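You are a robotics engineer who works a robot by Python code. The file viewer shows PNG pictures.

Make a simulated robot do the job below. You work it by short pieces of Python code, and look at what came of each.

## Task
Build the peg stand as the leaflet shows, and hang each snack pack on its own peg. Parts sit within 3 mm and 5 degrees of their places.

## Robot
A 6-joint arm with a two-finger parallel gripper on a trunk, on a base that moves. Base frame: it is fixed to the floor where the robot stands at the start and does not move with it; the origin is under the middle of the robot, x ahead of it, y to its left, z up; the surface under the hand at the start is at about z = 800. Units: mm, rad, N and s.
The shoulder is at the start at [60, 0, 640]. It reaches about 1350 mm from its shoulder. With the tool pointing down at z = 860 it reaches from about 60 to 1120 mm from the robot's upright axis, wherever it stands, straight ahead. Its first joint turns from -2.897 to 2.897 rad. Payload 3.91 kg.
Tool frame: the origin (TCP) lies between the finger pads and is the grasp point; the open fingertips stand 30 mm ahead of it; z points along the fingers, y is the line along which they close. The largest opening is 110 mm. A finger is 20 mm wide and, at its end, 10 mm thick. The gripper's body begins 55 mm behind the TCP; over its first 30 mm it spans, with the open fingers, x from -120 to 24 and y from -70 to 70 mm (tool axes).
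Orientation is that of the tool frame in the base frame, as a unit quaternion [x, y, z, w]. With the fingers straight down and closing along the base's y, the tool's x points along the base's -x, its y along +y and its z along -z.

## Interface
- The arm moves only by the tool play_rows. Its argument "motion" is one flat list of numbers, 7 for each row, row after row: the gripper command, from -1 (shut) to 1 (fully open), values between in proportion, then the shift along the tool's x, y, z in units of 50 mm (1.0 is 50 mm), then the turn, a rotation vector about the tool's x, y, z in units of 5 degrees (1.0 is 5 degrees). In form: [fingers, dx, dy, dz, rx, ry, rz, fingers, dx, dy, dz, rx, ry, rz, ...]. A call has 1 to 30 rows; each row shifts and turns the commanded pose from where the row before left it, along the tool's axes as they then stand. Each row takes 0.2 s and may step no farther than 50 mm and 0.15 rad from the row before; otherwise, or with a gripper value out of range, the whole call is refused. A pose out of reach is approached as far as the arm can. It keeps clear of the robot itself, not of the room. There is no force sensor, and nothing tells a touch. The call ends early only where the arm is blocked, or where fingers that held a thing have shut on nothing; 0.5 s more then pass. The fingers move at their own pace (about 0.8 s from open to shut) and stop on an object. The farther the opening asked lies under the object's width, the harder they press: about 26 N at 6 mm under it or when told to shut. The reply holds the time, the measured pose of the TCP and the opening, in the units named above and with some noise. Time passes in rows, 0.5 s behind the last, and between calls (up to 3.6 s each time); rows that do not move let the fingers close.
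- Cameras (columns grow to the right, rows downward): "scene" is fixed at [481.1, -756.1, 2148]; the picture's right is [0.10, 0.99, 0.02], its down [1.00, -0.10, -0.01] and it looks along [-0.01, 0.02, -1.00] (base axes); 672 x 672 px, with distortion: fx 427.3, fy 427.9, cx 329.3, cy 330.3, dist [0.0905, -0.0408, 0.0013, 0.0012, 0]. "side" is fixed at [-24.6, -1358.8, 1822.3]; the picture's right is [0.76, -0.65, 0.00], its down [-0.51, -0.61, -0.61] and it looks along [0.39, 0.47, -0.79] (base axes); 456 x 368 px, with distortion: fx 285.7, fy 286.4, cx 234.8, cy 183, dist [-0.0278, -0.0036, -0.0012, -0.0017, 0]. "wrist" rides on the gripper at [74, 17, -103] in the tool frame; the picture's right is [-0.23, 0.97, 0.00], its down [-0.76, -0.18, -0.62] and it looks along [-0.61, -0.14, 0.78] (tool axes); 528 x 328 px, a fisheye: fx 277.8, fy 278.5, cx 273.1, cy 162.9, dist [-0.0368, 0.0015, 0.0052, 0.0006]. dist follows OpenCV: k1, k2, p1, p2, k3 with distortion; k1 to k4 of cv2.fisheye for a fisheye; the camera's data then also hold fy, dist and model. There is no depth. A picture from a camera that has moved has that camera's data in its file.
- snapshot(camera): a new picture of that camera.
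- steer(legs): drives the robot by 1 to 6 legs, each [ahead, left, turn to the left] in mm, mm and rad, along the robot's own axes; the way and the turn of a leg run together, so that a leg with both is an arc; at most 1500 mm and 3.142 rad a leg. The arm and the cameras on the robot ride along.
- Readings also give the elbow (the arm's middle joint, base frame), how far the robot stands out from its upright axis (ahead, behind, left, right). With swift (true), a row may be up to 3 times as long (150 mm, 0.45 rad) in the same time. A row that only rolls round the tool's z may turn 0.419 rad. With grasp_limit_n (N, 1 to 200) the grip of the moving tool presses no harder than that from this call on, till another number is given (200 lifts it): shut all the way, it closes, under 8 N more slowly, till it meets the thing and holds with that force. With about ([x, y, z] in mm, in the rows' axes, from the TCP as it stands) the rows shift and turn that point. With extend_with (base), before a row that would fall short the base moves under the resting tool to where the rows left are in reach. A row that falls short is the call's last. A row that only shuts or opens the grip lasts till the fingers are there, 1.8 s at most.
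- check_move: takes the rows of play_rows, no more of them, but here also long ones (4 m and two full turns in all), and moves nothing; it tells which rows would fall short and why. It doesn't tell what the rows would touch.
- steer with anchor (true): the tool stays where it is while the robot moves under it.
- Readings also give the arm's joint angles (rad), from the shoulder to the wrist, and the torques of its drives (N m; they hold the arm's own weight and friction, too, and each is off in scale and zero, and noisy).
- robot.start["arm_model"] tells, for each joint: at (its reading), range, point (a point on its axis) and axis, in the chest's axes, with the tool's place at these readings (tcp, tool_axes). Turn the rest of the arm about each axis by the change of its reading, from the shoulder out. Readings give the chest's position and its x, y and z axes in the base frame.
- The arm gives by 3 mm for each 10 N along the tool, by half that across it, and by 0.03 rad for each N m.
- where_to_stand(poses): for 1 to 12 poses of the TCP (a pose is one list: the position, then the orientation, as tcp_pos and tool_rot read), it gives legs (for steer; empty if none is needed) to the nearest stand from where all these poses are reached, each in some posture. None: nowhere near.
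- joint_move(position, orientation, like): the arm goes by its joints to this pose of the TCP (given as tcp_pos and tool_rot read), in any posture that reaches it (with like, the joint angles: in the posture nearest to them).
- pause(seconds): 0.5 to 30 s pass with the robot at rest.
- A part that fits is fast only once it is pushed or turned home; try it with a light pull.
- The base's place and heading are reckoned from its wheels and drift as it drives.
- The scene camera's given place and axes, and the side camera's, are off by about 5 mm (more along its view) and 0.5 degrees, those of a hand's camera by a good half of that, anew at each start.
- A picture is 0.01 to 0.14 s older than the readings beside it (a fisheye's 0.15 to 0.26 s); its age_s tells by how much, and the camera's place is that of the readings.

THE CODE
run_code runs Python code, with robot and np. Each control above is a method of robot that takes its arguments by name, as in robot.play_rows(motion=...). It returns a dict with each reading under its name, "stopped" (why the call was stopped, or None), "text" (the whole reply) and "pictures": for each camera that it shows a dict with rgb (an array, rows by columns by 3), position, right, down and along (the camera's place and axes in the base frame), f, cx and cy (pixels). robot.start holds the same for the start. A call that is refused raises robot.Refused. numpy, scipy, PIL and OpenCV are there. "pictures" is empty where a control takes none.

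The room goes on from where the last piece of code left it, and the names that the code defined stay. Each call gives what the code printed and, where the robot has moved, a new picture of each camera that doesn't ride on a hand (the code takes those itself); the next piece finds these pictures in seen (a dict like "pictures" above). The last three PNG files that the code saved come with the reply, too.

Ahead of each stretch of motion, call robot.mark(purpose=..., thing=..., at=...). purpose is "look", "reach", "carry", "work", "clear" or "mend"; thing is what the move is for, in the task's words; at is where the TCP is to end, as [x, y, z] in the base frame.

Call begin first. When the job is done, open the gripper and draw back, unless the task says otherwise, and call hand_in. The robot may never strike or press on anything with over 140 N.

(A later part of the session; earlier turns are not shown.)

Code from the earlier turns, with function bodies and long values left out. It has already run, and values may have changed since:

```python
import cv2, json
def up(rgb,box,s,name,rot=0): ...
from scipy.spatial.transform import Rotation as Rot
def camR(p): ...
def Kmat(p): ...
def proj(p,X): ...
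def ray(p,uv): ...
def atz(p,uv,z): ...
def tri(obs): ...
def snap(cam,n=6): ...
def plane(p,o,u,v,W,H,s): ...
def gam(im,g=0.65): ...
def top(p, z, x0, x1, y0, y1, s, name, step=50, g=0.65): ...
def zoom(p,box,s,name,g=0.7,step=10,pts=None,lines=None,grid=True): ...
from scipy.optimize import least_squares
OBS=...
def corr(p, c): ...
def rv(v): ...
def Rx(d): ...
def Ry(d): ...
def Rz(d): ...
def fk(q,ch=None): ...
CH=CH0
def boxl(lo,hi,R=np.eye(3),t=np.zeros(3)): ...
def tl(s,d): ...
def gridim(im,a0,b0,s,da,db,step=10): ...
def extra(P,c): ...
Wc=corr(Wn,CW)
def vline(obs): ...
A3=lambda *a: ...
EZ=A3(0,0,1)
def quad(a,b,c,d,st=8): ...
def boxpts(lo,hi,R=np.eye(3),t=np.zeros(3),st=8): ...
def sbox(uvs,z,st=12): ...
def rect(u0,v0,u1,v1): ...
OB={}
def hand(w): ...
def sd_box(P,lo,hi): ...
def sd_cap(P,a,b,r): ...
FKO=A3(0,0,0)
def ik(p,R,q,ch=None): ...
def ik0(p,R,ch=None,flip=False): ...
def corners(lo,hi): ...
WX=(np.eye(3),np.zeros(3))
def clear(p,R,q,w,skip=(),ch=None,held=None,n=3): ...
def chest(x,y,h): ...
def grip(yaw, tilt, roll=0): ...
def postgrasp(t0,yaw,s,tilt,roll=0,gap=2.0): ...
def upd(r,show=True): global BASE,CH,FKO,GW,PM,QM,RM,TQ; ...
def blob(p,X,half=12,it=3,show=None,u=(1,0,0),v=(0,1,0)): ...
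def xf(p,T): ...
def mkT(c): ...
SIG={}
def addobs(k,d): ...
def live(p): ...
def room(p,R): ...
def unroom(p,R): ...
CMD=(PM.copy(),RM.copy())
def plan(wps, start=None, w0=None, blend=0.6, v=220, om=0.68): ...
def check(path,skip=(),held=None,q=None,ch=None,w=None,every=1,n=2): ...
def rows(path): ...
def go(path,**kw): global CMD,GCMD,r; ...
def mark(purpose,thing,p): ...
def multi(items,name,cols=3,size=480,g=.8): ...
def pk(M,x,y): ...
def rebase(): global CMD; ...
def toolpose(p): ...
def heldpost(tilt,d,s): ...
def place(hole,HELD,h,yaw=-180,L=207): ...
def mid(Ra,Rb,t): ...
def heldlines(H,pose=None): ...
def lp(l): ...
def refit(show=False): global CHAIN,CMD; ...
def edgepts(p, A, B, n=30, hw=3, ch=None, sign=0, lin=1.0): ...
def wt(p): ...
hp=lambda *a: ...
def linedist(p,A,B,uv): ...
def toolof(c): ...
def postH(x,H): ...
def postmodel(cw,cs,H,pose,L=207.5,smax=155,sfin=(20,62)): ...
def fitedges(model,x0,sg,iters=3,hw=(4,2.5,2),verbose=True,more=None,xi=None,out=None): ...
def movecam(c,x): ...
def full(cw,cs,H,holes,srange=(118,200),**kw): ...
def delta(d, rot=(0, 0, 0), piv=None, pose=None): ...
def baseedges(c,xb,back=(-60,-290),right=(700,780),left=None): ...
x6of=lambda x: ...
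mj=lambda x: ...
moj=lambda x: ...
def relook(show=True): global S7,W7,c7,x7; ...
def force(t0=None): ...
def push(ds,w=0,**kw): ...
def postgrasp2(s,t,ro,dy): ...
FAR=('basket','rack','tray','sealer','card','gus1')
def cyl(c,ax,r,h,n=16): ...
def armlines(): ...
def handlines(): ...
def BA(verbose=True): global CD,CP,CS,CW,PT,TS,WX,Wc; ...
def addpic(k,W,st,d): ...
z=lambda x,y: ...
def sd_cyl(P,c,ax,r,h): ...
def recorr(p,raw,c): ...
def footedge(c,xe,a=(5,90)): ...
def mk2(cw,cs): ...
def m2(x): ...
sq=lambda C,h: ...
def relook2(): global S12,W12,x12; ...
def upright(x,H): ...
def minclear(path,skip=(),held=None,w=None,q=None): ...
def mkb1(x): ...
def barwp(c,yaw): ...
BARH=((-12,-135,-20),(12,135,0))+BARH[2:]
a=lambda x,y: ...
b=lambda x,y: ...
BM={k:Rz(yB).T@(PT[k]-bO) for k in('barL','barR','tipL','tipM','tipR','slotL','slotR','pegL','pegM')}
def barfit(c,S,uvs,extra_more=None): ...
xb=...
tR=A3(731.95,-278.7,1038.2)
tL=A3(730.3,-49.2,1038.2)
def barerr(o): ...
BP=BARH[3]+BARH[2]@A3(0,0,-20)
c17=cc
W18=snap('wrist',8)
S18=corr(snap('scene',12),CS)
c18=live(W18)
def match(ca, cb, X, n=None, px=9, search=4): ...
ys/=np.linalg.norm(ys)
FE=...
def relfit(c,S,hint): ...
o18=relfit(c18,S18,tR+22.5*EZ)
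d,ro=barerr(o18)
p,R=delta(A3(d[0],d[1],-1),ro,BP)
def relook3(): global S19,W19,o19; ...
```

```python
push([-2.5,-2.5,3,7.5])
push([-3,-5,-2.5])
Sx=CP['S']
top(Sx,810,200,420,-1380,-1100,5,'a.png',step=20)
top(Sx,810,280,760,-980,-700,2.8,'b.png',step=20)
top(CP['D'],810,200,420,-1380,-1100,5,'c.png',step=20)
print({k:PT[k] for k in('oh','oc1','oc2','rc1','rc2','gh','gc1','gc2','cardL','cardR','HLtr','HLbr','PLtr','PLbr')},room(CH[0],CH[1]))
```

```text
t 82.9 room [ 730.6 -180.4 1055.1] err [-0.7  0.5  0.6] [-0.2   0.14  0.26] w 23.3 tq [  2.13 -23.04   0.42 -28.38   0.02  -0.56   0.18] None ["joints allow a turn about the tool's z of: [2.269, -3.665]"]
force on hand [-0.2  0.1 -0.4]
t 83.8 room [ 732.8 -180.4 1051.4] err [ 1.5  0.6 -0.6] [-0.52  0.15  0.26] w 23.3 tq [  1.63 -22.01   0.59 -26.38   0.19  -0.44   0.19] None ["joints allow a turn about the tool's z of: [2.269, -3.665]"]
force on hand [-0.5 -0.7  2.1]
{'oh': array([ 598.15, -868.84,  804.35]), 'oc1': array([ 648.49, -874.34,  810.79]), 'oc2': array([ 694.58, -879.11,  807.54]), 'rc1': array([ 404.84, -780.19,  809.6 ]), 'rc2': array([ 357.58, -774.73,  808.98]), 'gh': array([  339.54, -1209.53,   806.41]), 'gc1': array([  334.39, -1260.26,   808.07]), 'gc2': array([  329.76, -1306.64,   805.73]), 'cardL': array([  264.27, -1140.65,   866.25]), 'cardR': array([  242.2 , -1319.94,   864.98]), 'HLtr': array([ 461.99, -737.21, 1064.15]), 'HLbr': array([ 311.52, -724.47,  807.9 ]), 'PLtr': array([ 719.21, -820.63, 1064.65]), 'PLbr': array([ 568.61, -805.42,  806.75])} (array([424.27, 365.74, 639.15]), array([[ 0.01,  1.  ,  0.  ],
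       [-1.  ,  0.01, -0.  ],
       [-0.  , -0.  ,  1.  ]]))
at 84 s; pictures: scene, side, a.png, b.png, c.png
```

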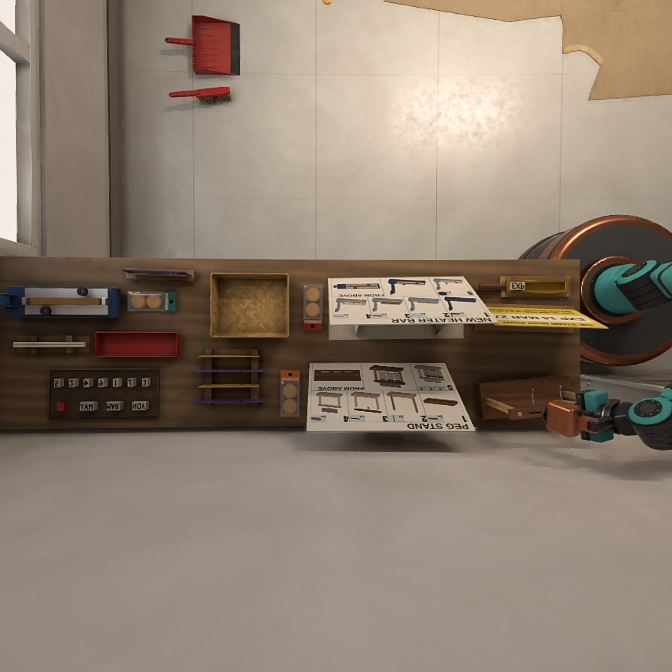

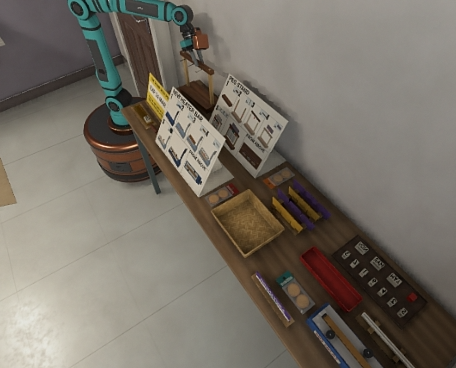

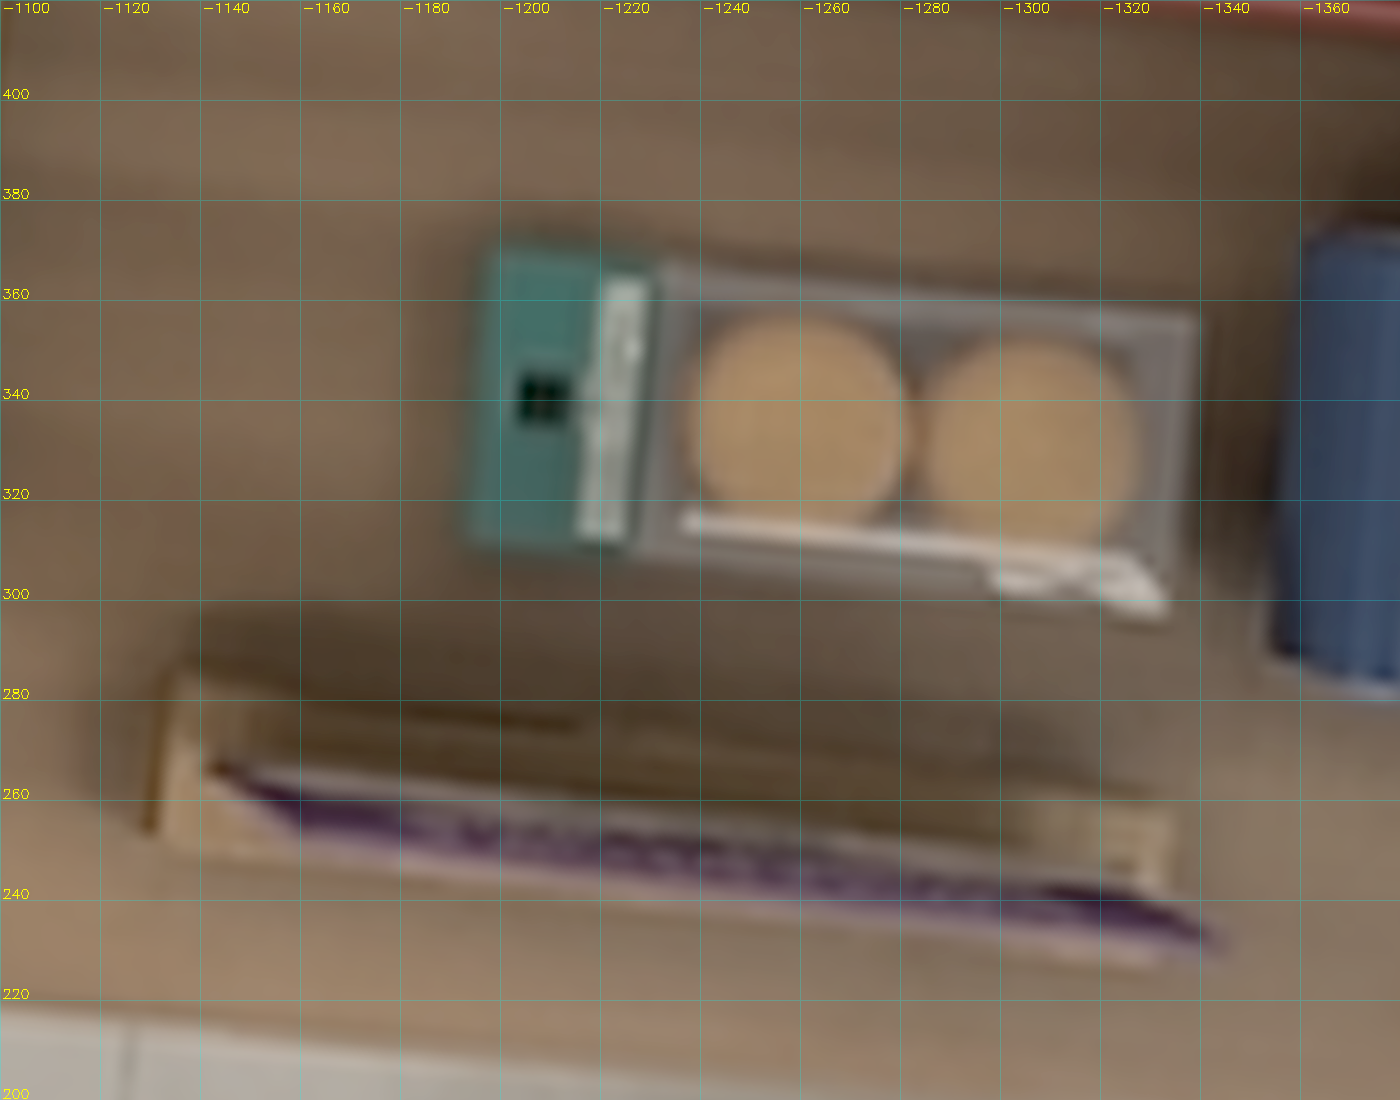

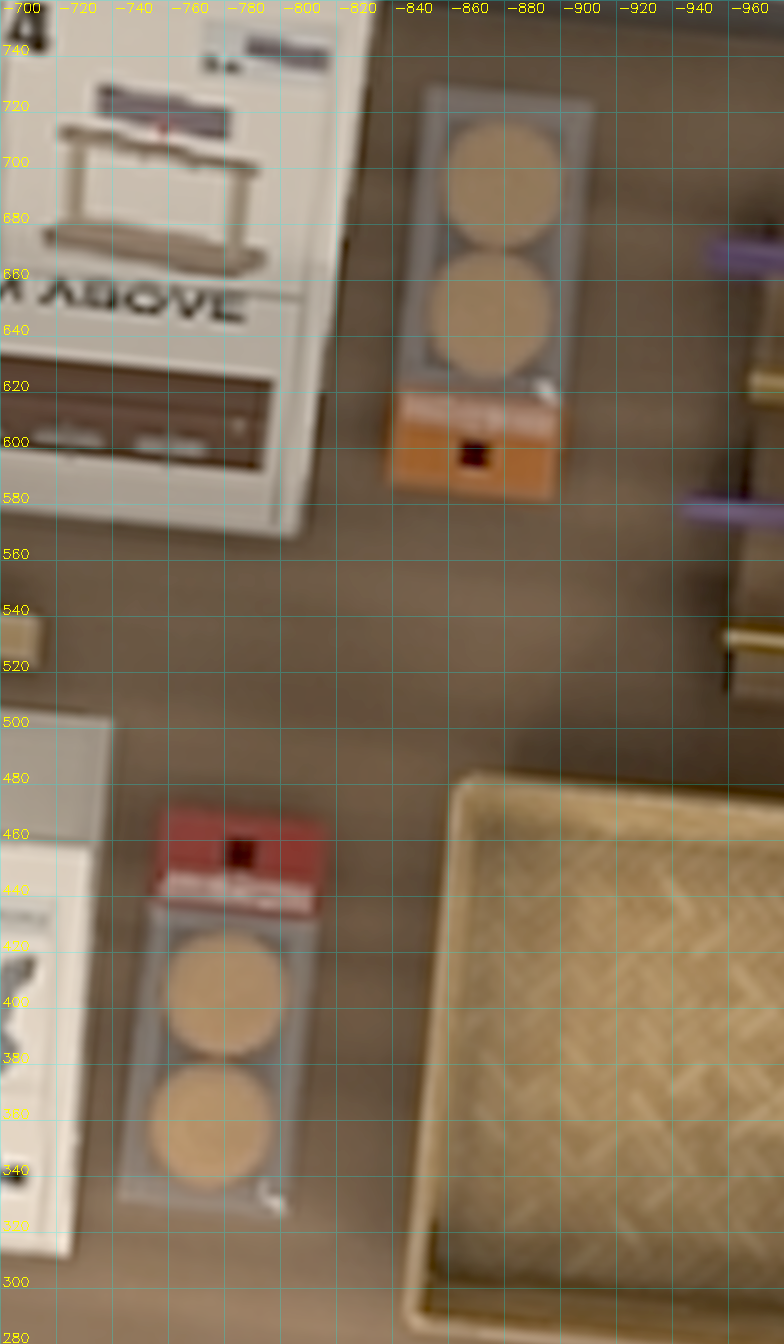

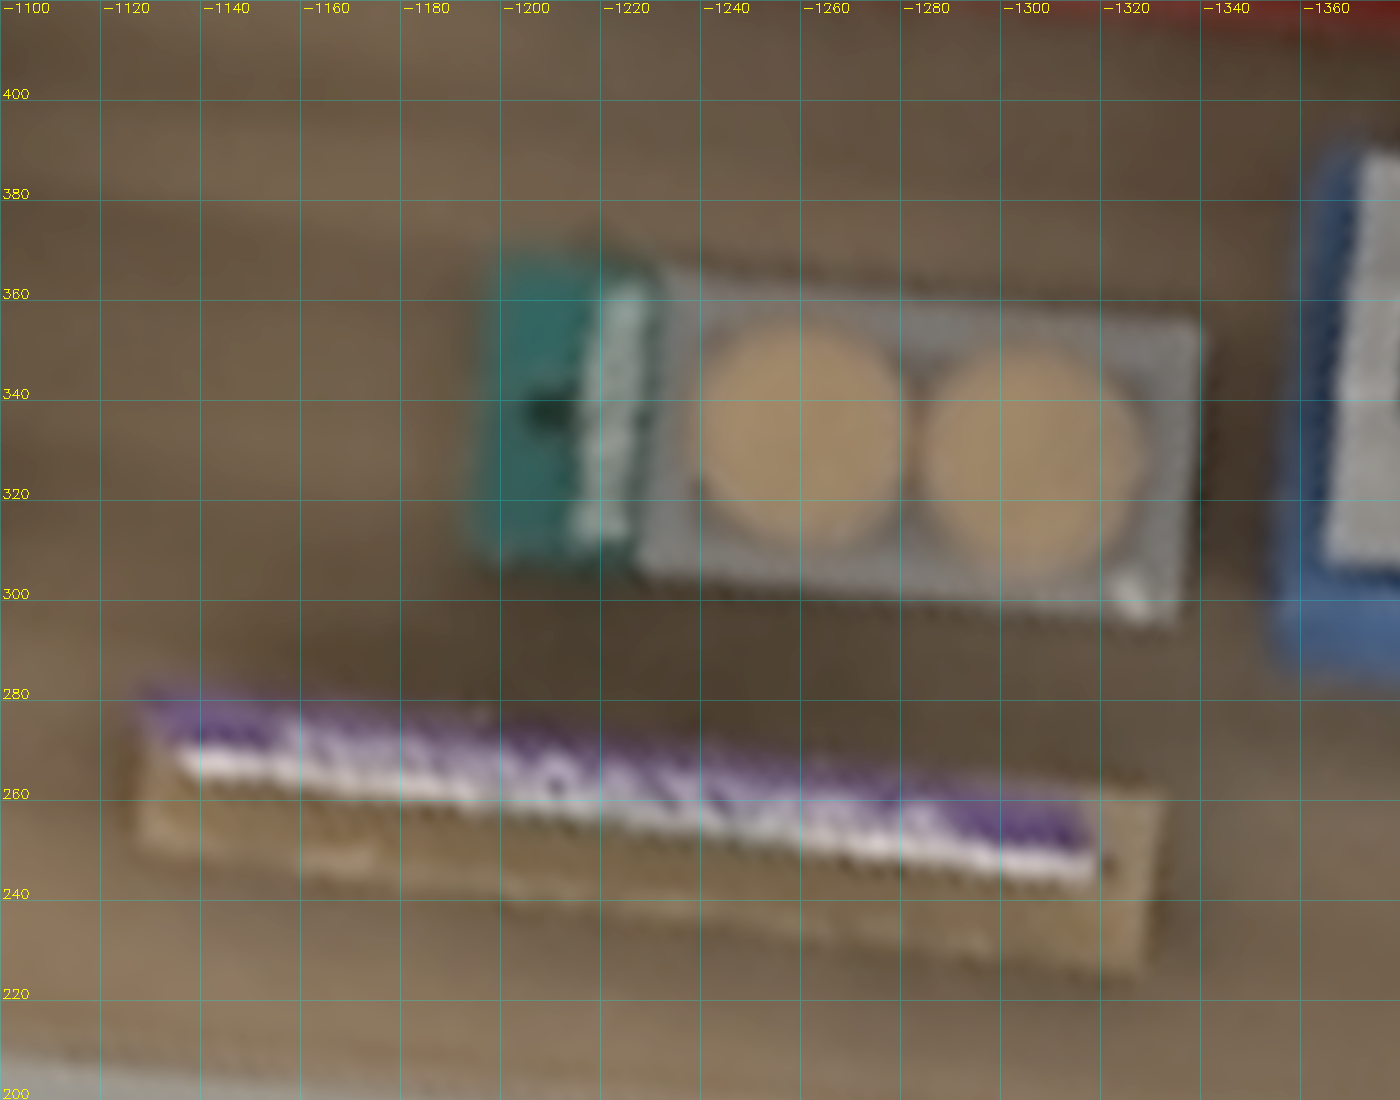

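```python
_hand=hand
def hand(w):
    H=_hand(w);H['lens']=((-116,-28,-45),(-80,12,-33));return H
sC=A3(731.1,-163.9,1038.3);yS=180.4
OB['bar']=np.vstack([boxpts((-12,-135,-20),(12,135,0),Rz(yS),sC,5)]+[np.linspace(sC+Rz(yS)@A3(12,y,-13),sC+Rz(yS)@A3(57,y,-9),16) for y in(-70,0,70)])
OB['basket']=sbox(rect(210,272.5,288.5,337),858,8);OB['rack']=sbox(rect(190,349,265,404),864,8)
cC=(PT['cardL']+PT['cardR'])/2;yC=-7.0
OB['card']=boxpts((-1.5,-90,-65),(1.5,90,0),Rz(yC),cC);OB['holder']=boxpts((-18,-100,-65),(18,100,-45),Rz(yC),cC)
PK={'green':(A3(339.8,-1209,806),-95.8,0),'orange':(A3(598,-868.8,806),-6.0,70),'red':(A3(455.5,-785.7,806),173.6,-70)}
def packgrasp(nm,t,s=50,side=0):
    h,yaw,_=PK[nm];R=grip(yaw,t);tt=np.radians(t);d=30-(4-10*np.sin(tt))/np.cos(tt)
    return h+Rz(yaw)@A3(s,side,0)-d*R[:,2],R,d
def packheld(t,d,s=50): return ((-15,-30,-6),(130,30,6))+heldpost(t,d,s)[2:]
def hang(nm,H,depth=32,z=-15,swing=0):
    R=Rz(yS)@Rx(swing)@Ry(90)@H[2].T
    return sC+Rz(yS)@A3(depth,PK[nm][2],z)-R@H[3],R
def cardgrasp(c,yaw,sgn,t=0,off=45):
    R=grip(yaw+90*sgn,t);return c+Rz(yaw)@A3(0,-sgn*off,-22)-30*R[:,2],R
WXs=WX;WX=(np.eye(3),np.zeros(3));FK_=FKO;FKO=np.zeros(3)
for st in[(-40,-760,-6),(0,-740,-6),(0,-800,-6),(30,-720,-60),(40,-720,-90)]:
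    ch=chest(*st);print(st,ch[0])
    T=[('cardpick+',cardgrasp(cC,yC,1),24,('card',)),('cardput+',cardgrasp(sC+55*EZ,.4,1),24,()),('cardhover+',cardgrasp(sC+85*EZ,.4,1),24,()),('cardpick-',cardgrasp(cC,yC,-1),24,('card',)),('cardhover-',cardgrasp(sC+85*EZ,.4,-1),24,())]
    for nm in PK:
        p,R,d=packgrasp(nm,40,side=7 if nm=='red' else 0);T+=[(nm,(p,R),82 if nm=='red' else 74,('card',)),(nm+' hang',hang(nm,packheld(40,d)),66,()),(nm+' pre',hang(nm,packheld(40,d),70,-8),66,())]
    for nm,(p,R),w,sk in T:
        q=ik0(p,R,ch);print('  ',nm,None if q is None else (q.round(2).tolist(),clear(p,R,q,w,sk,ch,n=2)))
WX=WXs;FKO=FK_
```

```text
(-40, -760, -6) [  18.34 -766.53  640.3 ]
   cardpick+ ([1.04, -0.02, 0.0, 1.97, 0.0, 1.2, -2.59], [(23.0, 'f1', 'holder'), (52.2, 'f1', 'tedge')])
   cardput+ ([-0.77, 0.68, 0.0, 0.53, 0.0, 1.93, -0.92], [(14.4, 'upper', 'tedge'), (23.5, 'elbow', 'heater')])
   cardhover+ ([-0.77, 0.79, 0.0, 0.27, 0.0, 2.08, -0.92], [(-26.4, 'elbow', 'heater'), (-12.3, 'upper', 'tedge')])
   cardpick- ([0.94, -0.15, 0.0, 2.09, 0.0, 1.2, 0.64], [(23.0, 'f1', 'holder'), (53.4, 'f2', 'tedge')])
   cardhover- None
   green ([0.69, -0.1, 0.0, 2.22, -0.85, 0.72, 1.45], [(5.2, 'cam', 'basket'), (14.1, 'g2', 'holder')])
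   green hang ([-0.98, 0.33, 0.0, 1.44, -0.83, 0.92, -1.9], [(-3.1, 'copper', 'yellow'), (23.8, 'carr', 'bar')])
   green pre ([-1.02, 0.29, 0.0, 1.48, -0.84, 0.94, -1.87], [(-20.8, 'copper', 'yellow'), (43.2, 'g1', 'bar')])
   orange ([0.09, -0.08, 0.0, 2.2, 0.17, 0.33, -0.23], [(1.7, 'cam', 'basket'), (2.3, 'body', 'pegleaf')])
   orange hang ([-0.92, 0.24, 0.0, 1.56, -0.83, 0.85, -1.92], [(2.5, 'copper', 'yellow'), (19.3, 'f1', 'postR')])
   orange pre ([-0.96, 0.19, 0.0, 1.61, -0.84, 0.87, -1.89], [(-15.8, 'copper', 'yellow'), (43.2, 'g2', 'bar')])
   red ([-0.03, 0.01, 0.0, 2.11, 0.03, 1.72, -3.11], [(5.0, 'body', 'basket'), (6.3, 'copper', 'heater')])
   red hang ([-1.04, 0.43, 0.0, 1.29, -0.82, 0.99, -1.9], [(-8.1, 'copper', 'yellow'), (20.2, 'f2', 'postL')])
   red pre ([-1.07, 0.39, 0.0, 1.34, -0.84, 1.01, -1.86], [(-18.5, 'copper', 'yellow'), (43.2, 'g1', 'bar')])
(0, -740, -6) [  58.34 -746.53  640.3 ]
   cardpick+ ([1.12, -0.02, 0.0, 1.96, 0.0, 1.2, -2.67], [(23.0, 'f1', 'holder'), (52.2, 'f1', 'tedge')])
   cardput+ ([-0.78, 0.54, 0.0, 0.78, 0.0, 1.82, -0.91], [(14.2, 'upper', 'tedge'), (32.4, 'body', 'wall')])
   cardhover+ ([-0.78, 0.57, 0.0, 0.67, 0.0, 1.9, -0.91], [(7.5, 'upper', 'tedge'), (32.4, 'body', 'wall')])
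   cardpick- ([1.04, -0.15, 0.0, 2.09, 0.0, 1.2, 0.55], [(23.0, 'f1', 'holder'), (53.4, 'f2', 'tedge')])
   cardhover- None
   green ([0.78, -0.12, 0.0, 2.24, -0.83, 0.66, 1.36], [(5.2, 'cam', 'basket'), (14.1, 'g2', 'holder')])
   green hang ([-1.01, 0.26, 0.0, 1.53, -0.85, 0.91, -1.86], [(-3.1, 'copper', 'yellow'), (23.8, 'carr', 'bar')])
   green pre ([-1.05, 0.22, 0.0, 1.58, -0.86, 0.94, -1.82], [(-20.8, 'copper', 'yellow'), (43.2, 'g1', 'bar')])
   orange ([0.15, -0.14, 0.0, 2.26, 0.28, 0.34, -0.38], [(1.7, 'cam', 'basket'), (2.3, 'body', 'pegleaf')])
   orange hang ([-0.94, 0.17, 0.0, 1.65, -0.85, 0.85, -1.88], [(2.5, 'copper', 'yellow'), (19.3, 'f1', 'postR')])
   orange pre ([-0.98, 0.13, 0.0, 1.69, -0.86, 0.88, -1.85], [(-15.8, 'copper', 'yellow'), (43.2, 'g2', 'bar')])
   red ([0.01, -0.06, 0.0, 2.18, -0.0, 1.72, 3.14], [(5.0, 'body', 'basket'), (6.3, 'copper', 'heater')])
   red hang ([-1.06, 0.36, 0.0, 1.4, -0.85, 0.98, -1.85], [(-8.1, 'copper', 'yellow'), (20.2, 'f2', 'postL')])
   red pre ([-1.1, 0.32, 0.0, 1.44, -0.86, 1.01, -1.81], [(-18.5, 'copper', 'yellow'), (43.2, 'g1', 'bar')])
(0, -800, -6) [  58.34 -806.53  640.3 ]
   cardpick+ ([1.08, -0.11, 0.0, 2.06, 0.0, 1.2, -2.63], [(23.0, 'f1', 'holder'), (52.2, 'f1', 'tedge')])
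   cardput+ ([-0.83, 0.66, 0.0, 0.57, 0.0, 1.91, -0.85], [(-10.4, 'upper', 'tedge'), (9.9, 'elbow', 'heater')])
   cardhover+ ([-0.83, 0.74, 0.0, 0.37, 0.0, 2.04, -0.85], [(-27.4, 'upper', 'tedge'), (-26.4, 'elbow', 'heater')])
   cardpick- ([0.98, -0.24, 0.0, 2.17, 0.0, 1.21, 0.61], [(23.0, 'f1', 'holder'), (53.4, 'f2', 'tedge')])
   cardhover- None
   green ([0.69, -0.2, 0.0, 2.31, -0.84, 0.72, 1.44], [(5.2, 'cam', 'basket'), (14.1, 'g2', 'holder')])
   green hang ([-1.05, 0.34, 0.0, 1.42, -0.85, 0.97, -1.85], [(-3.1, 'copper', 'yellow'), (23.8, 'carr', 'bar')])
   green pre ([-1.09, 0.3, 0.0, 1.46, -0.86, 1.0, -1.82], [(-20.8, 'copper', 'yellow'), (43.2, 'g1', 'bar')])
   orange ([0.01, -0.16, 0.0, 2.28, 0.03, 0.33, -0.04], [(1.7, 'cam', 'basket'), (2.3, 'body', 'pegleaf')])
   orange hang ([-1.0, 0.25, 0.0, 1.55, -0.85, 0.9, -1.86], [(2.5, 'copper', 'yellow'), (19.3, 'f1', 'postR')])
   orange pre ([-1.04, 0.21, 0.0, 1.59, -0.86, 0.94, -1.83], [(-15.8, 'copper', 'yellow'), (43.2, 'g2', 'bar')])
   red ([-0.11, -0.06, 0.0, 2.18, 0.07, 1.71, -3.04], [(5.0, 'body', 'basket'), (6.3, 'copper', 'heater')])
   red hang ([-1.1, 0.45, 0.0, 1.26, -0.84, 1.04, -1.86], [(-8.1, 'copper', 'yellow'), (20.2, 'f2', 'postL')])
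   red pre ([-1.14, 0.41, 0.0, 1.31, -0.85, 1.07, -1.82], [(-18.5, 'copper', 'yellow'), (43.2, 'g1', 'bar')])
(30, -720, -60) [  59.   -771.04  640.3 ]
   cardpick+ ([0.17, -0.06, 0.0, 2.0, 0.0, 1.2, -2.66], [(23.0, 'f1', 'holder'), (52.2, 'f1', 'tedge')])
   cardput+ ([-1.74, 0.58, 0.0, 0.72, 0.0, 1.85, -0.88], [(5.0, 'upper', 'tedge'), (32.4, 'body', 'wall')])
   cardhover+ ([-1.74, 0.62, 0.0, 0.59, 0.0, 1.94, -0.88], [(-3.2, 'upper', 'tedge'), (24.1, 'elbow', 'heater')])
   cardpick- ([0.08, -0.19, 0.0, 2.13, 0.0, 1.2, 0.57], [(23.0, 'f1', 'holder'), (53.4, 'f2', 'tedge')])
   cardhover- None
   green ([-0.19, -0.15, 0.0, 2.27, -0.83, 0.68, 1.39], [(5.2, 'cam', 'basket'), (14.1, 'g2', 'holder')])
   green hang ([-1.97, 0.29, 0.0, 1.49, -0.85, 0.94, -1.85], [(-3.1, 'copper', 'yellow'), (23.8, 'carr', 'bar')])
   green pre ([-2.01, 0.25, 0.0, 1.54, -0.86, 0.97, -1.82], [(-20.8, 'copper', 'yellow'), (43.2, 'g1', 'bar')])
   orange ([-0.85, -0.15, 0.0, 2.27, 0.19, 0.33, -0.25], [(1.7, 'cam', 'basket'), (2.3, 'body', 'pegleaf')])
   orange hang ([-1.91, 0.2, 0.0, 1.62, -0.85, 0.87, -1.87], [(2.5, 'copper', 'yellow'), (19.3, 'f1', 'postR')])
   orange pre ([-1.95, 0.15, 0.0, 1.66, -0.87, 0.9, -1.84], [(-15.8, 'copper', 'yellow'), (43.2, 'g2', 'bar')])
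   red ([-0.98, -0.06, 0.0, 2.18, 0.03, 1.72, -3.11], [(5.0, 'body', 'basket'), (6.3, 'copper', 'heater')])
   red hang ([-2.02, 0.39, 0.0, 1.35, -0.84, 1.01, -1.85], [(-8.1, 'copper', 'yellow'), (20.2, 'f2', 'postL')])
   red pre ([-2.06, 0.35, 0.0, 1.39, -0.86, 1.03, -1.81], [(-18.5, 'copper', 'yellow'), (43.2, 'g1', 'bar')])
(40, -720, -90) [  39.6 -778.7  640.3]
   cardpick+ ([-0.39, -0.06, 0.0, 2.0, 0.0, 1.2, -2.62], [(23.0, 'f1', 'holder'), (52.2, 'f1', 'tedge')])
   cardput+ ([-2.26, 0.64, 0.0, 0.61, 0.0, 1.89, -0.89], [(7.0, 'upper', 'tedge'), (28.6, 'elbow', 'heater')])
   cardhover+ ([-2.26, 0.7, 0.0, 0.43, 0.0, 2.01, -0.89], [(-7.4, 'upper', 'tedge'), (-1.7, 'elbow', 'heater')])
   cardpick- ([-0.49, -0.19, 0.0, 2.12, 0.0, 1.2, 0.61], [(23.0, 'f1', 'holder'), (53.4, 'f2', 'tedge')])
   cardhover- None
   green ([-0.76, -0.14, 0.0, 2.26, -0.84, 0.71, 1.43], [(5.2, 'cam', 'basket'), (14.1, 'g2', 'holder')])
   green hang ([-2.48, 0.32, 0.0, 1.45, -0.84, 0.94, -1.87], [(-3.1, 'copper', 'yellow'), (23.8, 'carr', 'bar')])
   green pre ([-2.52, 0.28, 0.0, 1.5, -0.85, 0.96, -1.84], [(-20.8, 'copper', 'yellow'), (43.2, 'g1', 'bar')])
   orange ([-1.39, -0.13, 0.0, 2.25, 0.14, 0.33, -0.19], [(1.7, 'cam', 'basket'), (2.3, 'body', 'pegleaf')])
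   orange hang ([-2.42, 0.23, 0.0, 1.58, -0.84, 0.87, -1.89], [(2.5, 'copper', 'yellow'), (19.3, 'f1', 'postR')])
   orange pre ([-2.46, 0.18, 0.0, 1.62, -0.86, 0.9, -1.85], [(-15.8, 'copper', 'yellow'), (43.2, 'g2', 'bar')])
   red ([-1.52, -0.03, 0.0, 2.15, 0.04, 1.72, -3.09], [(5.0, 'body', 'basket'), (6.3, 'copper', 'heater')])
   red hang ([-2.53, 0.42, 0.0, 1.3, -0.83, 1.01, -1.87], [(-8.1, 'copper', 'yellow'), (20.2, 'f2', 'postL')])
   red pre ([-2.57, 0.38, 0.0, 1.35, -0.85, 1.03, -1.84], [(-18.5, 'copper', 'yellow'), (43.2, 'g1', 'bar')])
at 84 s; pictures: none, as the robot has not moved
```

```python
pc,Rc=room(*CMD)
pK,RK=cardgrasp(cC,yC,-1)
rb=WX[0]@A3(BASE[0],BASE[1],0)+WX[1];hb=np.degrees(BASE[2])+np.degrees(Rot.from_matrix(WX[0]).as_rotvec()[2]);print(rb,hb)
F1=A3(55,-460,0);Vm=A3(-40,300,0)
pe=pK-F1+rb;pe[2]=1140
path=plan([(pc+A3(-2,0,42),mid(Rc,RK,.15),44,120),(pe,RK,30)],w0=44)
print(minclear(path,FAR))
mark('clear','peg bar',pe)
go([(pc,Rc,44)]+path)
W20=snap('wrist',8);S20=corr(snap('scene',10),CS)
mark('reach','header card',pK)
l1=Rz(hb).T@(Vm-rb);l2=Rz(hb).T@(F1-Vm);print(l1,l2)
r=robot.steer(legs=[[float(l1[0]),float(l1[1]),0],[float(l2[0]),float(l2[1]),0]]);upd(r);rebase()
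W21=snap('wrist',8);S21=corr(snap('scene',12),CS);D21=corr(snap('side',10),CD)
zoom(live(W21),(0,0,528,250),2.8,'a.png',step=20,pts=list(PT.values()),grid=False)
zoom(S21,(470,370,640,440),8,'b.png',grid=False)
```

```text
[420.21 428.     0.52] -89.23540417117084
(9.3, 'f1', 'bar')
t 86.7 room [ 624.8 -297.4 1141.3] err [0.9 0.2 1.3] [-0.2  -0.08  0.18] w 29.4 tq [  1.69 -38.4    0.66 -26.23   0.33  -0.21   0.15] None ["joints allow a turn about the tool's z of: [2.443, -3.316]"]
[ 121.85 -461.88   -0.52] [761.2   84.85   0.  ]
time_s: 93.5
tcp_pos: [319.7, -1196.0, 1141.4]
tool_rot: [0.731, 0.683, -0.001, 0.002]
gripper_width: 29.4
joint angles: [-0.281, 0.187, 0.0, 1.218, 0.0, 1.728, 0.41]
joint torques: [2.52, -37.19, 0.36, -26.03, 0.4, -0.23, 0.1]
elbow: [140.9, -687.8, 1210.5]
robot x, y, heading: [88.1, -480.3, -1.51]
stands out: [852.0, 305.0, 305.0, 305.0]
chest position: [89.9, -543.5, 640.2]
chest axes: [[0.0595, -0.9982, -0.0035], [0.9982, 0.0595, -0.0008], [0.001, -0.0034, 1.0]]
at 94 s; pictures: scene, side, a.png, b.png
```

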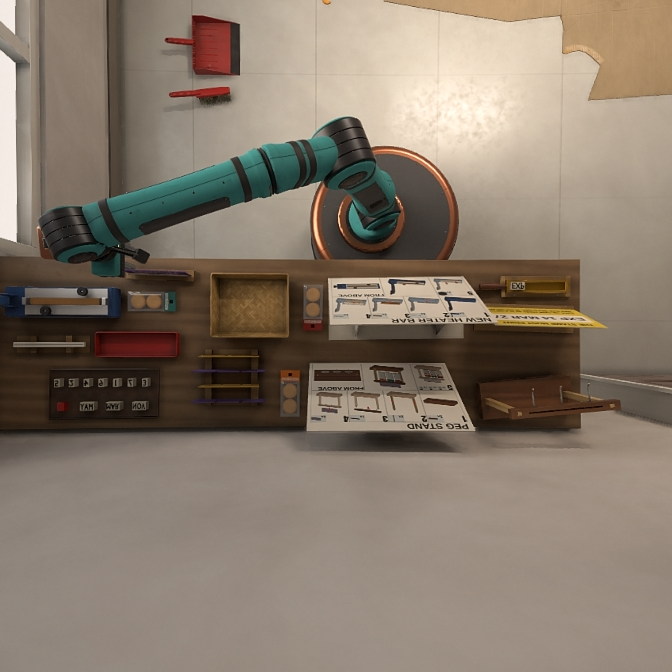

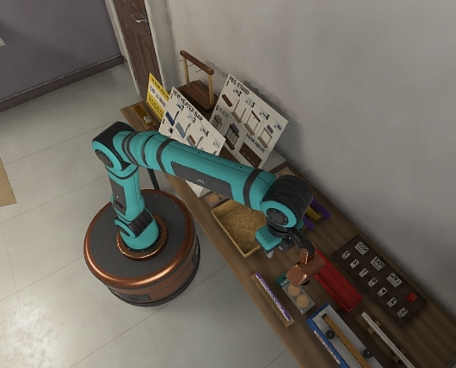

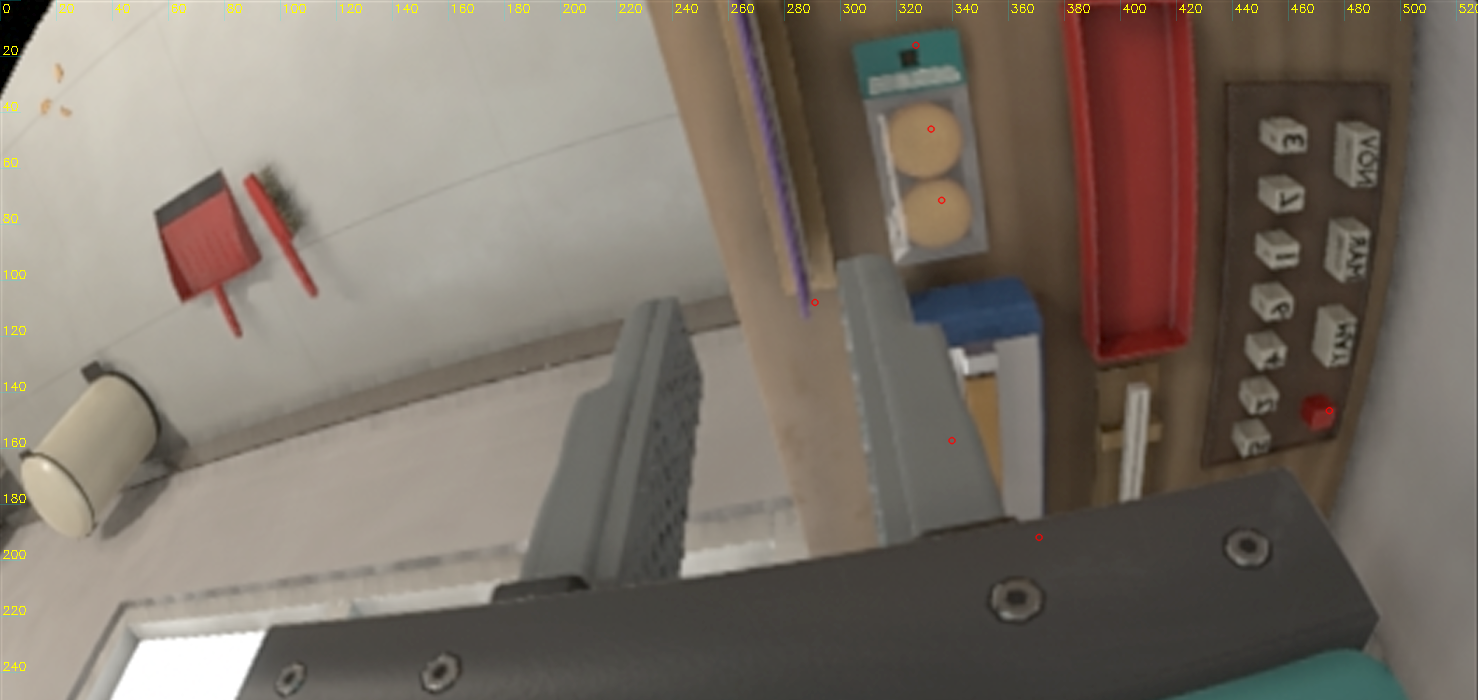

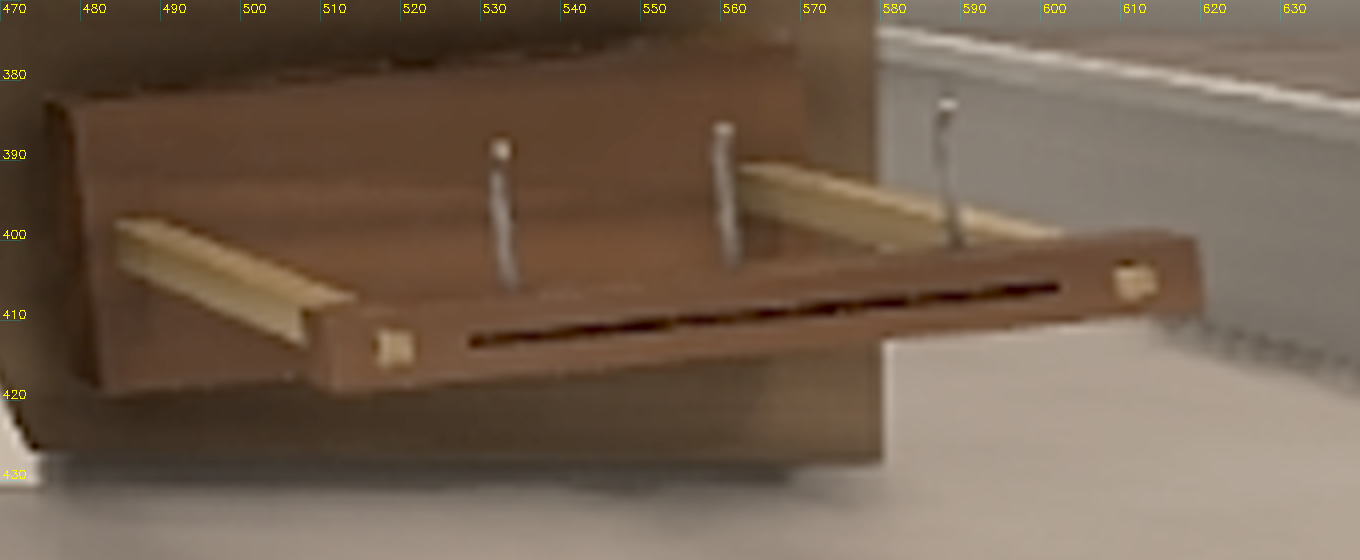

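```python
import inspect
z=lambda x,y:(x/2.8-.5+.5/2.8,y/2.8-.5+.5/2.8)
print([ (n,PT[n].round(1),list(OBS[n])) for n in ['gh','gc1','gc2','cardR','cube'] if n in PT])
print([n for n in OBS])
```

```text
[('gh', array([  339.5, -1209.5,   806.4]), ['S', 'D']), ('gc1', array([  334.4, -1260.3,   808.1]), ['S', 'D']), ('gc2', array([  329.8, -1306.6,   805.7]), ['S', 'D']), ('cardR', array([  242.2, -1319.9,   865. ]), ['S', 'D']), ('cube', array([  622.3, -1547.5,   825.7]), ['S', 'D'])]
['HLtl', 'HLbl', 'HLbr', 'HLtr', 'HFl', 'HFr', 'PLtl', 'PLtr', 'PLbl', 'PLbr', 'Ytl', 'Ytr', 'holeR', 'holeL', 'tipR', 'Aten', 'Bfr', 'Bbr', 'oh', 'oc1', 'oc2', 'rc1', 'rc2', 'gh', 'gc1', 'gc2', 'k1', 'k2', 'cube', 'cardL', 'cardR', 'barR', 'barL', 'Bs0', 'Bs1', 'Be0', 'Be1', 'Lr', 'Lg', 'Lo', 'L1', 'L2', 'L3', 'L4', 'Ae', 'PFl', 'tenR', 'tipL', 'tipM', 'slotL', 'slotR', 'Bfl', 'pegL', 'pegM', 'Bbl', 'kneeM', 'tenL']
at 94 s; pictures: none, as the robot has not moved
```

```python
z=lambda x,y:(x/2.8,y/2.8)
zoom(W21,(0,0,528,328),2.8,'a.png',step=50,grid=False)
M=multi([(W21,z(909,57),15),(W21,z(925,140),15),(W21,z(936,212),15),(W21,z(807,318),15),(W21,z(1324,415),15),(S21,proj(corr(S21,CS),PT['cube']),15)],'b.png')
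```

```text
0 origin 310 5 scale 16.0
1 origin 315 35 scale 16.0
2 origin 319 61 scale 16.0
3 origin 273 99 scale 16.0
4 origin 458 133 scale 16.0
5 origin 46 390 scale 16.0
at 94 s; pictures: a.png, b.png
```

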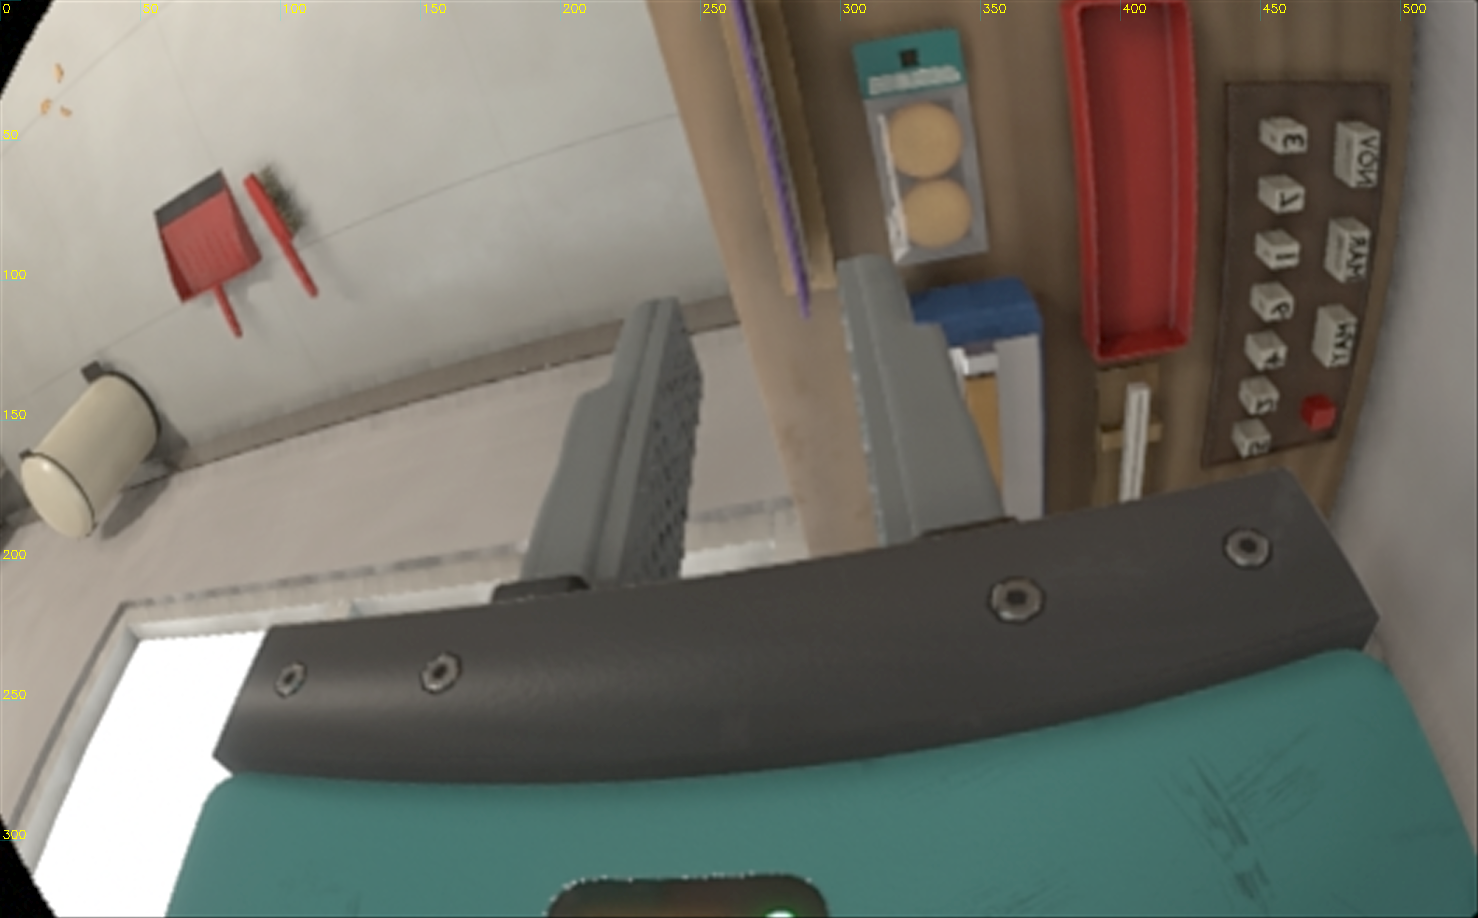

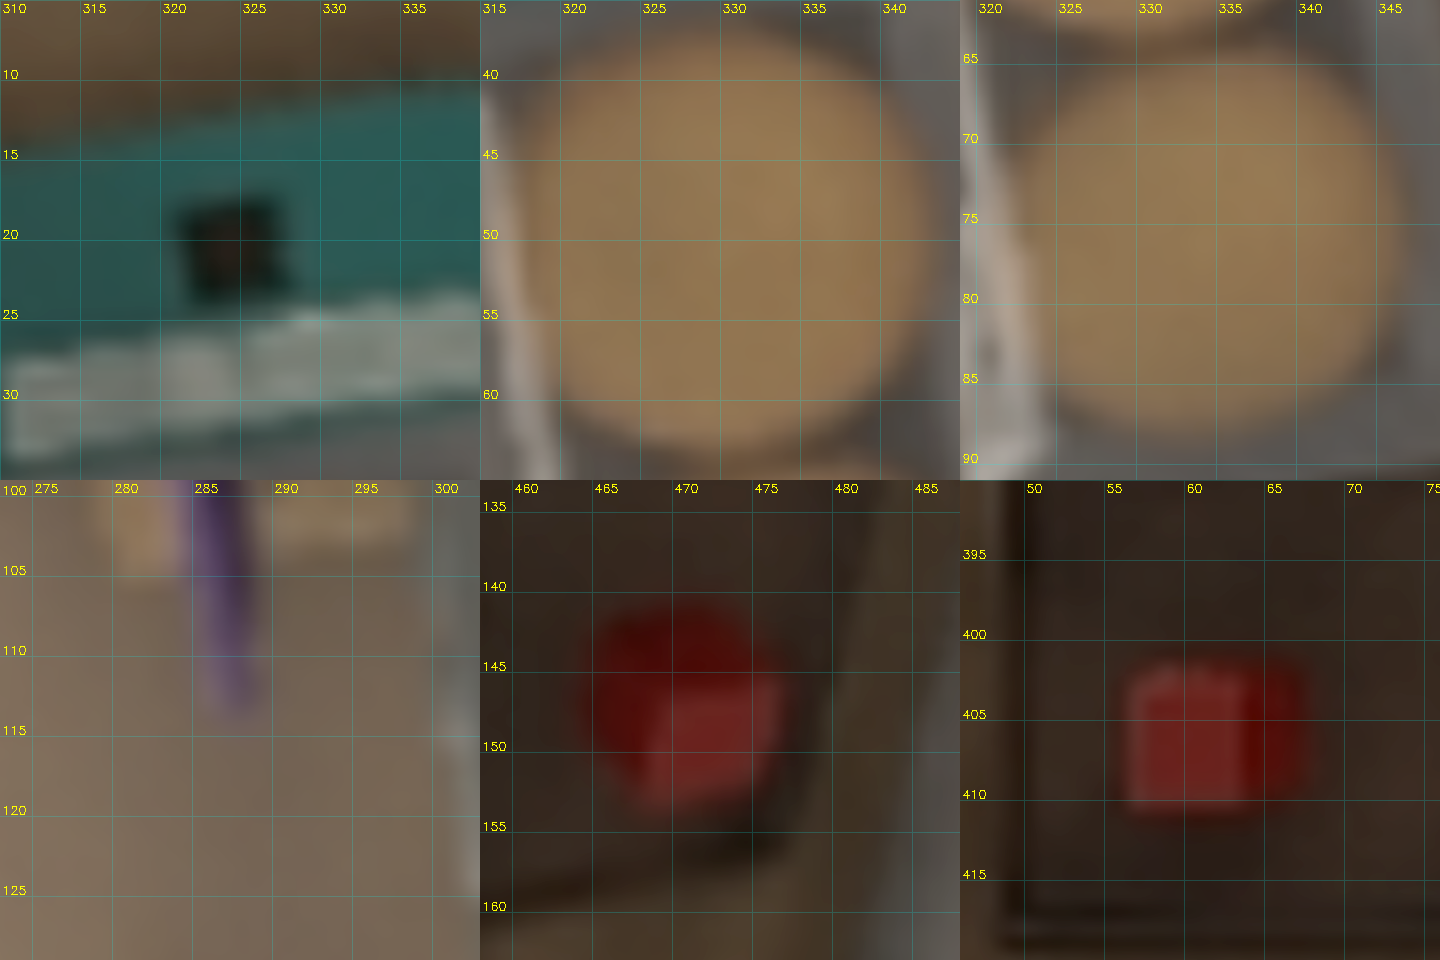

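```python
print(OBS['cube'],OBS['cardR'],OBS['cardL'],SIG)
addpic('W21',W21,2,{'gh':pk(M,233,252),'gc1':pk(M,720,240),'gc2':pk(M,1205,240),'cardR':pk(M,238,714),'cube':pk(M,712,743)})
BA('W21')
print(WX, room(PM,RM), Rot.from_matrix(room(PM,RM)[1]@grip(-97,0).T).as_rotvec()*57.3)
print(PT['cardL'],PT['cardR'])
```

```text
{'S': (60.1, 406.4), 'D': (413.1, 296)} {'S': (121.4, 269.6), 'D': (290.4, 317.9)} {'S': (185, 271.7), 'D': (256.7, 270.7)} {'barR': 0.25, 'barL': 0.25, 'holeR': 0.25, 'holeL': 0.25}
W [-0.23 -0.07 -0.31] [1.03 2.69 2.48] sd [0.12 0.09 0.09] [0.41 0.45 0.45]
stand 2 [ 0.01 -0.01 -2.21] [-23.04  -2.76  -0.05] [0.   5.07 3.23 0.69]
[('W14', [-0.0, -0.0, 0.0], [-0.6, 0.0, -0.6]), ('W15', [0.0, -0.0, 0.0], [0.4, -0.2, 0.4]), ('W17', [0.1, -0.1, -0.1], [-0.2, -0.1, -0.3]), ('W21', [-0.0, 0.0, 0.0], [-0.0, -0.0, 0.0])]
gh [  339.5 -1209.7   807. ] sd [2.7 3.  3.8] {'S': [-0.1, 0.1], 'D': [-0.1, 0.0], 'W21': [-0.0, -0.0]}
gc1 [  334.6 -1260.    808. ] sd [2.8 3.2 3.8] {'S': [0.3, -0.0], 'D': [0.1, -0.1], 'W21': [-0.0, 0.3]}
gc2 [  330.1 -1306.8   806.7] sd [2.9 3.3 3.7] {'S': [0.1, -0.0], 'D': [0.4, -0.1], 'W21': [-0.2, -0.0]}
cube [  622.3 -1547.6   825.6] sd [3.6 4.4 3.5] {'S': [-0.1, 0.2], 'D': [-0.3, 0.1], 'W21': [0.1, 0.1]}
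cardR [  241.6 -1319.9   866.8] sd [2.9 3.4 3.3] {'S': [-0.2, -0.3], 'D': [-0.1, 0.0], 'W21': [0.2, -0.2]}
(array([[ 1.  ,  0.04, -0.  ],
       [-0.04,  1.  , -0.  ],
       [ 0.  ,  0.  ,  1.  ]]), array([-10.91,  20.29,  -0.08])) (array([  262.22, -1187.3 ,  1141.21]), array([[ 0.11,  0.99,  0.  ],
       [ 0.99, -0.11, -0.  ],
       [-0.  ,  0.  , -1.  ]])) [-0.24 -0.07  0.9 ]
[  264.21 -1140.72   866.75] [  241.6  -1319.9    866.84]
at 94 s; pictures: none, as the robot has not moved
```

```python
cC=(PT['cardL']+PT['cardR'])/2; d=PT['cardL']-PT['cardR']; yC=-np.degrees(np.arctan2(d[0],d[1])); print(cC,yC,np.linalg.norm(d))
def cardgrasp(c,yaw,sgn=-1,t=0,off=45,ov=27):
    R=grip(yaw+90*sgn,t);return c+Rz(yaw)@A3(0,-sgn*off,-ov)-30*R[:,2],R
pK,RK=cardgrasp(cC,yC)
print(pK,room(*CMD)[0],list(OB))
path=plan([(pK+60*EZ,RK,24),(pK,RK,24,80)])
q=check(path,skip=('card',),every=2)
print({k:PT[k].round(1) for k in['slotL','slotR','tenL','tenR','tipL','tipM','tipR','pegL','pegM','kneeM']},sC)
pS,RS=cardgrasp(sC+55*EZ,.4)
check([(pS+30*EZ,RS,3),(pS,RS,3)],q=q,n=4)
```

```text
[  252.91 -1230.31   866.8 ] -7.192758883662244 180.59709762688175
[  258.54 -1185.67   869.8 ] [  262.22 -1187.3   1141.21] ['heater', 'gus0', 'gus1', 'pegleaf', 'yellow', 'base', 'basket', 'rack', 'tray', 'sealer', 'card', 'frame', 'tedge', 'postL', 'postR', 'bar', 'holder']
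0 [  262. -1187.  1133.] [-0.28  0.18  0.    1.24  0.    1.71  0.41] dq0.02   [(110.5, 'upper', 'tedge'), (166.5, 'upper', 'heater')]
2 [  261. -1187.  1078.] [-0.28  0.17  0.    1.36  0.    1.61  0.41] dq0.08   [(111.9, 'upper', 'tedge'), (168.0, 'upper', 'heater')]
4 [  260. -1186.   995.] [-0.28  0.16  0.    1.53  0.    1.46  0.42] dq0.08   [(112.6, 'upper', 'tedge'), (144.2, 'f2', 'holder')]
6 [  259. -1186.   929.] [-0.28  0.17  0.    1.63  0.    1.34  0.42] dq0.05   [(78.1, 'f2', 'holder'), (103.3, 'f2', 'tedge')]
8 [  259. -1186.   893.] [-0.28  0.18  0.    1.69  0.    1.28  0.42] dq0.03   [(42.0, 'f1', 'holder'), (69.7, 'f2', 'tedge')]
10 [  259. -1186.   873.] [-0.28  0.18  0.    1.72  0.    1.24  0.42] dq0.01   [(22.1, 'f1', 'holder'), (52.5, 'f2', 'tedge')]
11 [  259. -1186.   870.] [-0.28  0.19  0.    1.72  0.    1.24  0.42] dq0.01   [(19.2, 'f1', 'holder'), (50.2, 'f2', 'tedge')]
Traceback (most recent call last):
  File "code78", line 8, in <module>
    print({k:PT[k].round(1) for k in['slotL','slotR','tenL','tenR','tipL','tipM','tipR','pegL','pegM','kneeM']},sC)
             ~~^^^
KeyError: 'kneeM'
at 94 s; pictures: none, as the robot has not moved
```

```python
print({k:PT[k].round(1) for k in['slotL','slotR','tenL','tenR','tipL','tipM','tipR','pegL','pegM'] if k in PT},sC)
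pS,RS=cardgrasp(sC+55*EZ,.4)
check([(pS+30*EZ,RS,3),(pS,RS,3)],q=q,n=4)
mark('reach','header card',pK)
go(plan([(pK+50*EZ,RK,24)]))
W22=snap('wrist');w=live(W22)
zoom(w,(130,0,400,200),5,'a.png',step=20,grid=False,lines=[(PT['cardL'],PT['cardR'])])
```

```text
{'slotL': array([582.5, -77.5, 819.8]), 'slotR': array([ 565.9, -257.4,  820.1]), 'tenL': array([ 732.5,  -44.5, 1029.8]), 'tenR': array([ 731.9, -278.8, 1038.2]), 'tipL': array([ 637.1, -103.2,  811.4]), 'tipM': array([ 630.9, -172.4,  811.3]), 'tipR': array([ 624. , -242.2,  811.4]), 'pegL': array([593.2, -97.6, 805.7]), 'pegM': array([ 586.8, -168.8,  808.5])} [ 731.1 -163.9 1038.3]
0 [ 731. -119. 1126.] [-2.1   0.38  0.    0.97 -0.    1.78  2.11] dq1.82   [(41.9, 'body', 'wall'), (53.8, 'upper', 'tedge'), (58.0, 'f1', 'bar'), (77.0, 'f1', 'postL')]
1 [ 731. -119. 1096.] [-2.1   0.36  0.    1.06 -0.    1.72  2.11] dq0.08   [(28.0, 'f1', 'bar'), (41.9, 'body', 'wall'), (57.4, 'upper', 'tedge'), (58.5, 'f1', 'postL')]
t 95.7 room [  260.6 -1185.1   918.9] err [ 2.1  0.6 -0.9] [ 0.17 -0.02  0.04] w 25.2 tq [  2.18 -37.73   0.65 -26.62   0.4   -0.18   0.21] None ["joints allow a turn about the tool's z of: [2.443, -3.316]"]
at 96 s; pictures: scene, side, a.png
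```

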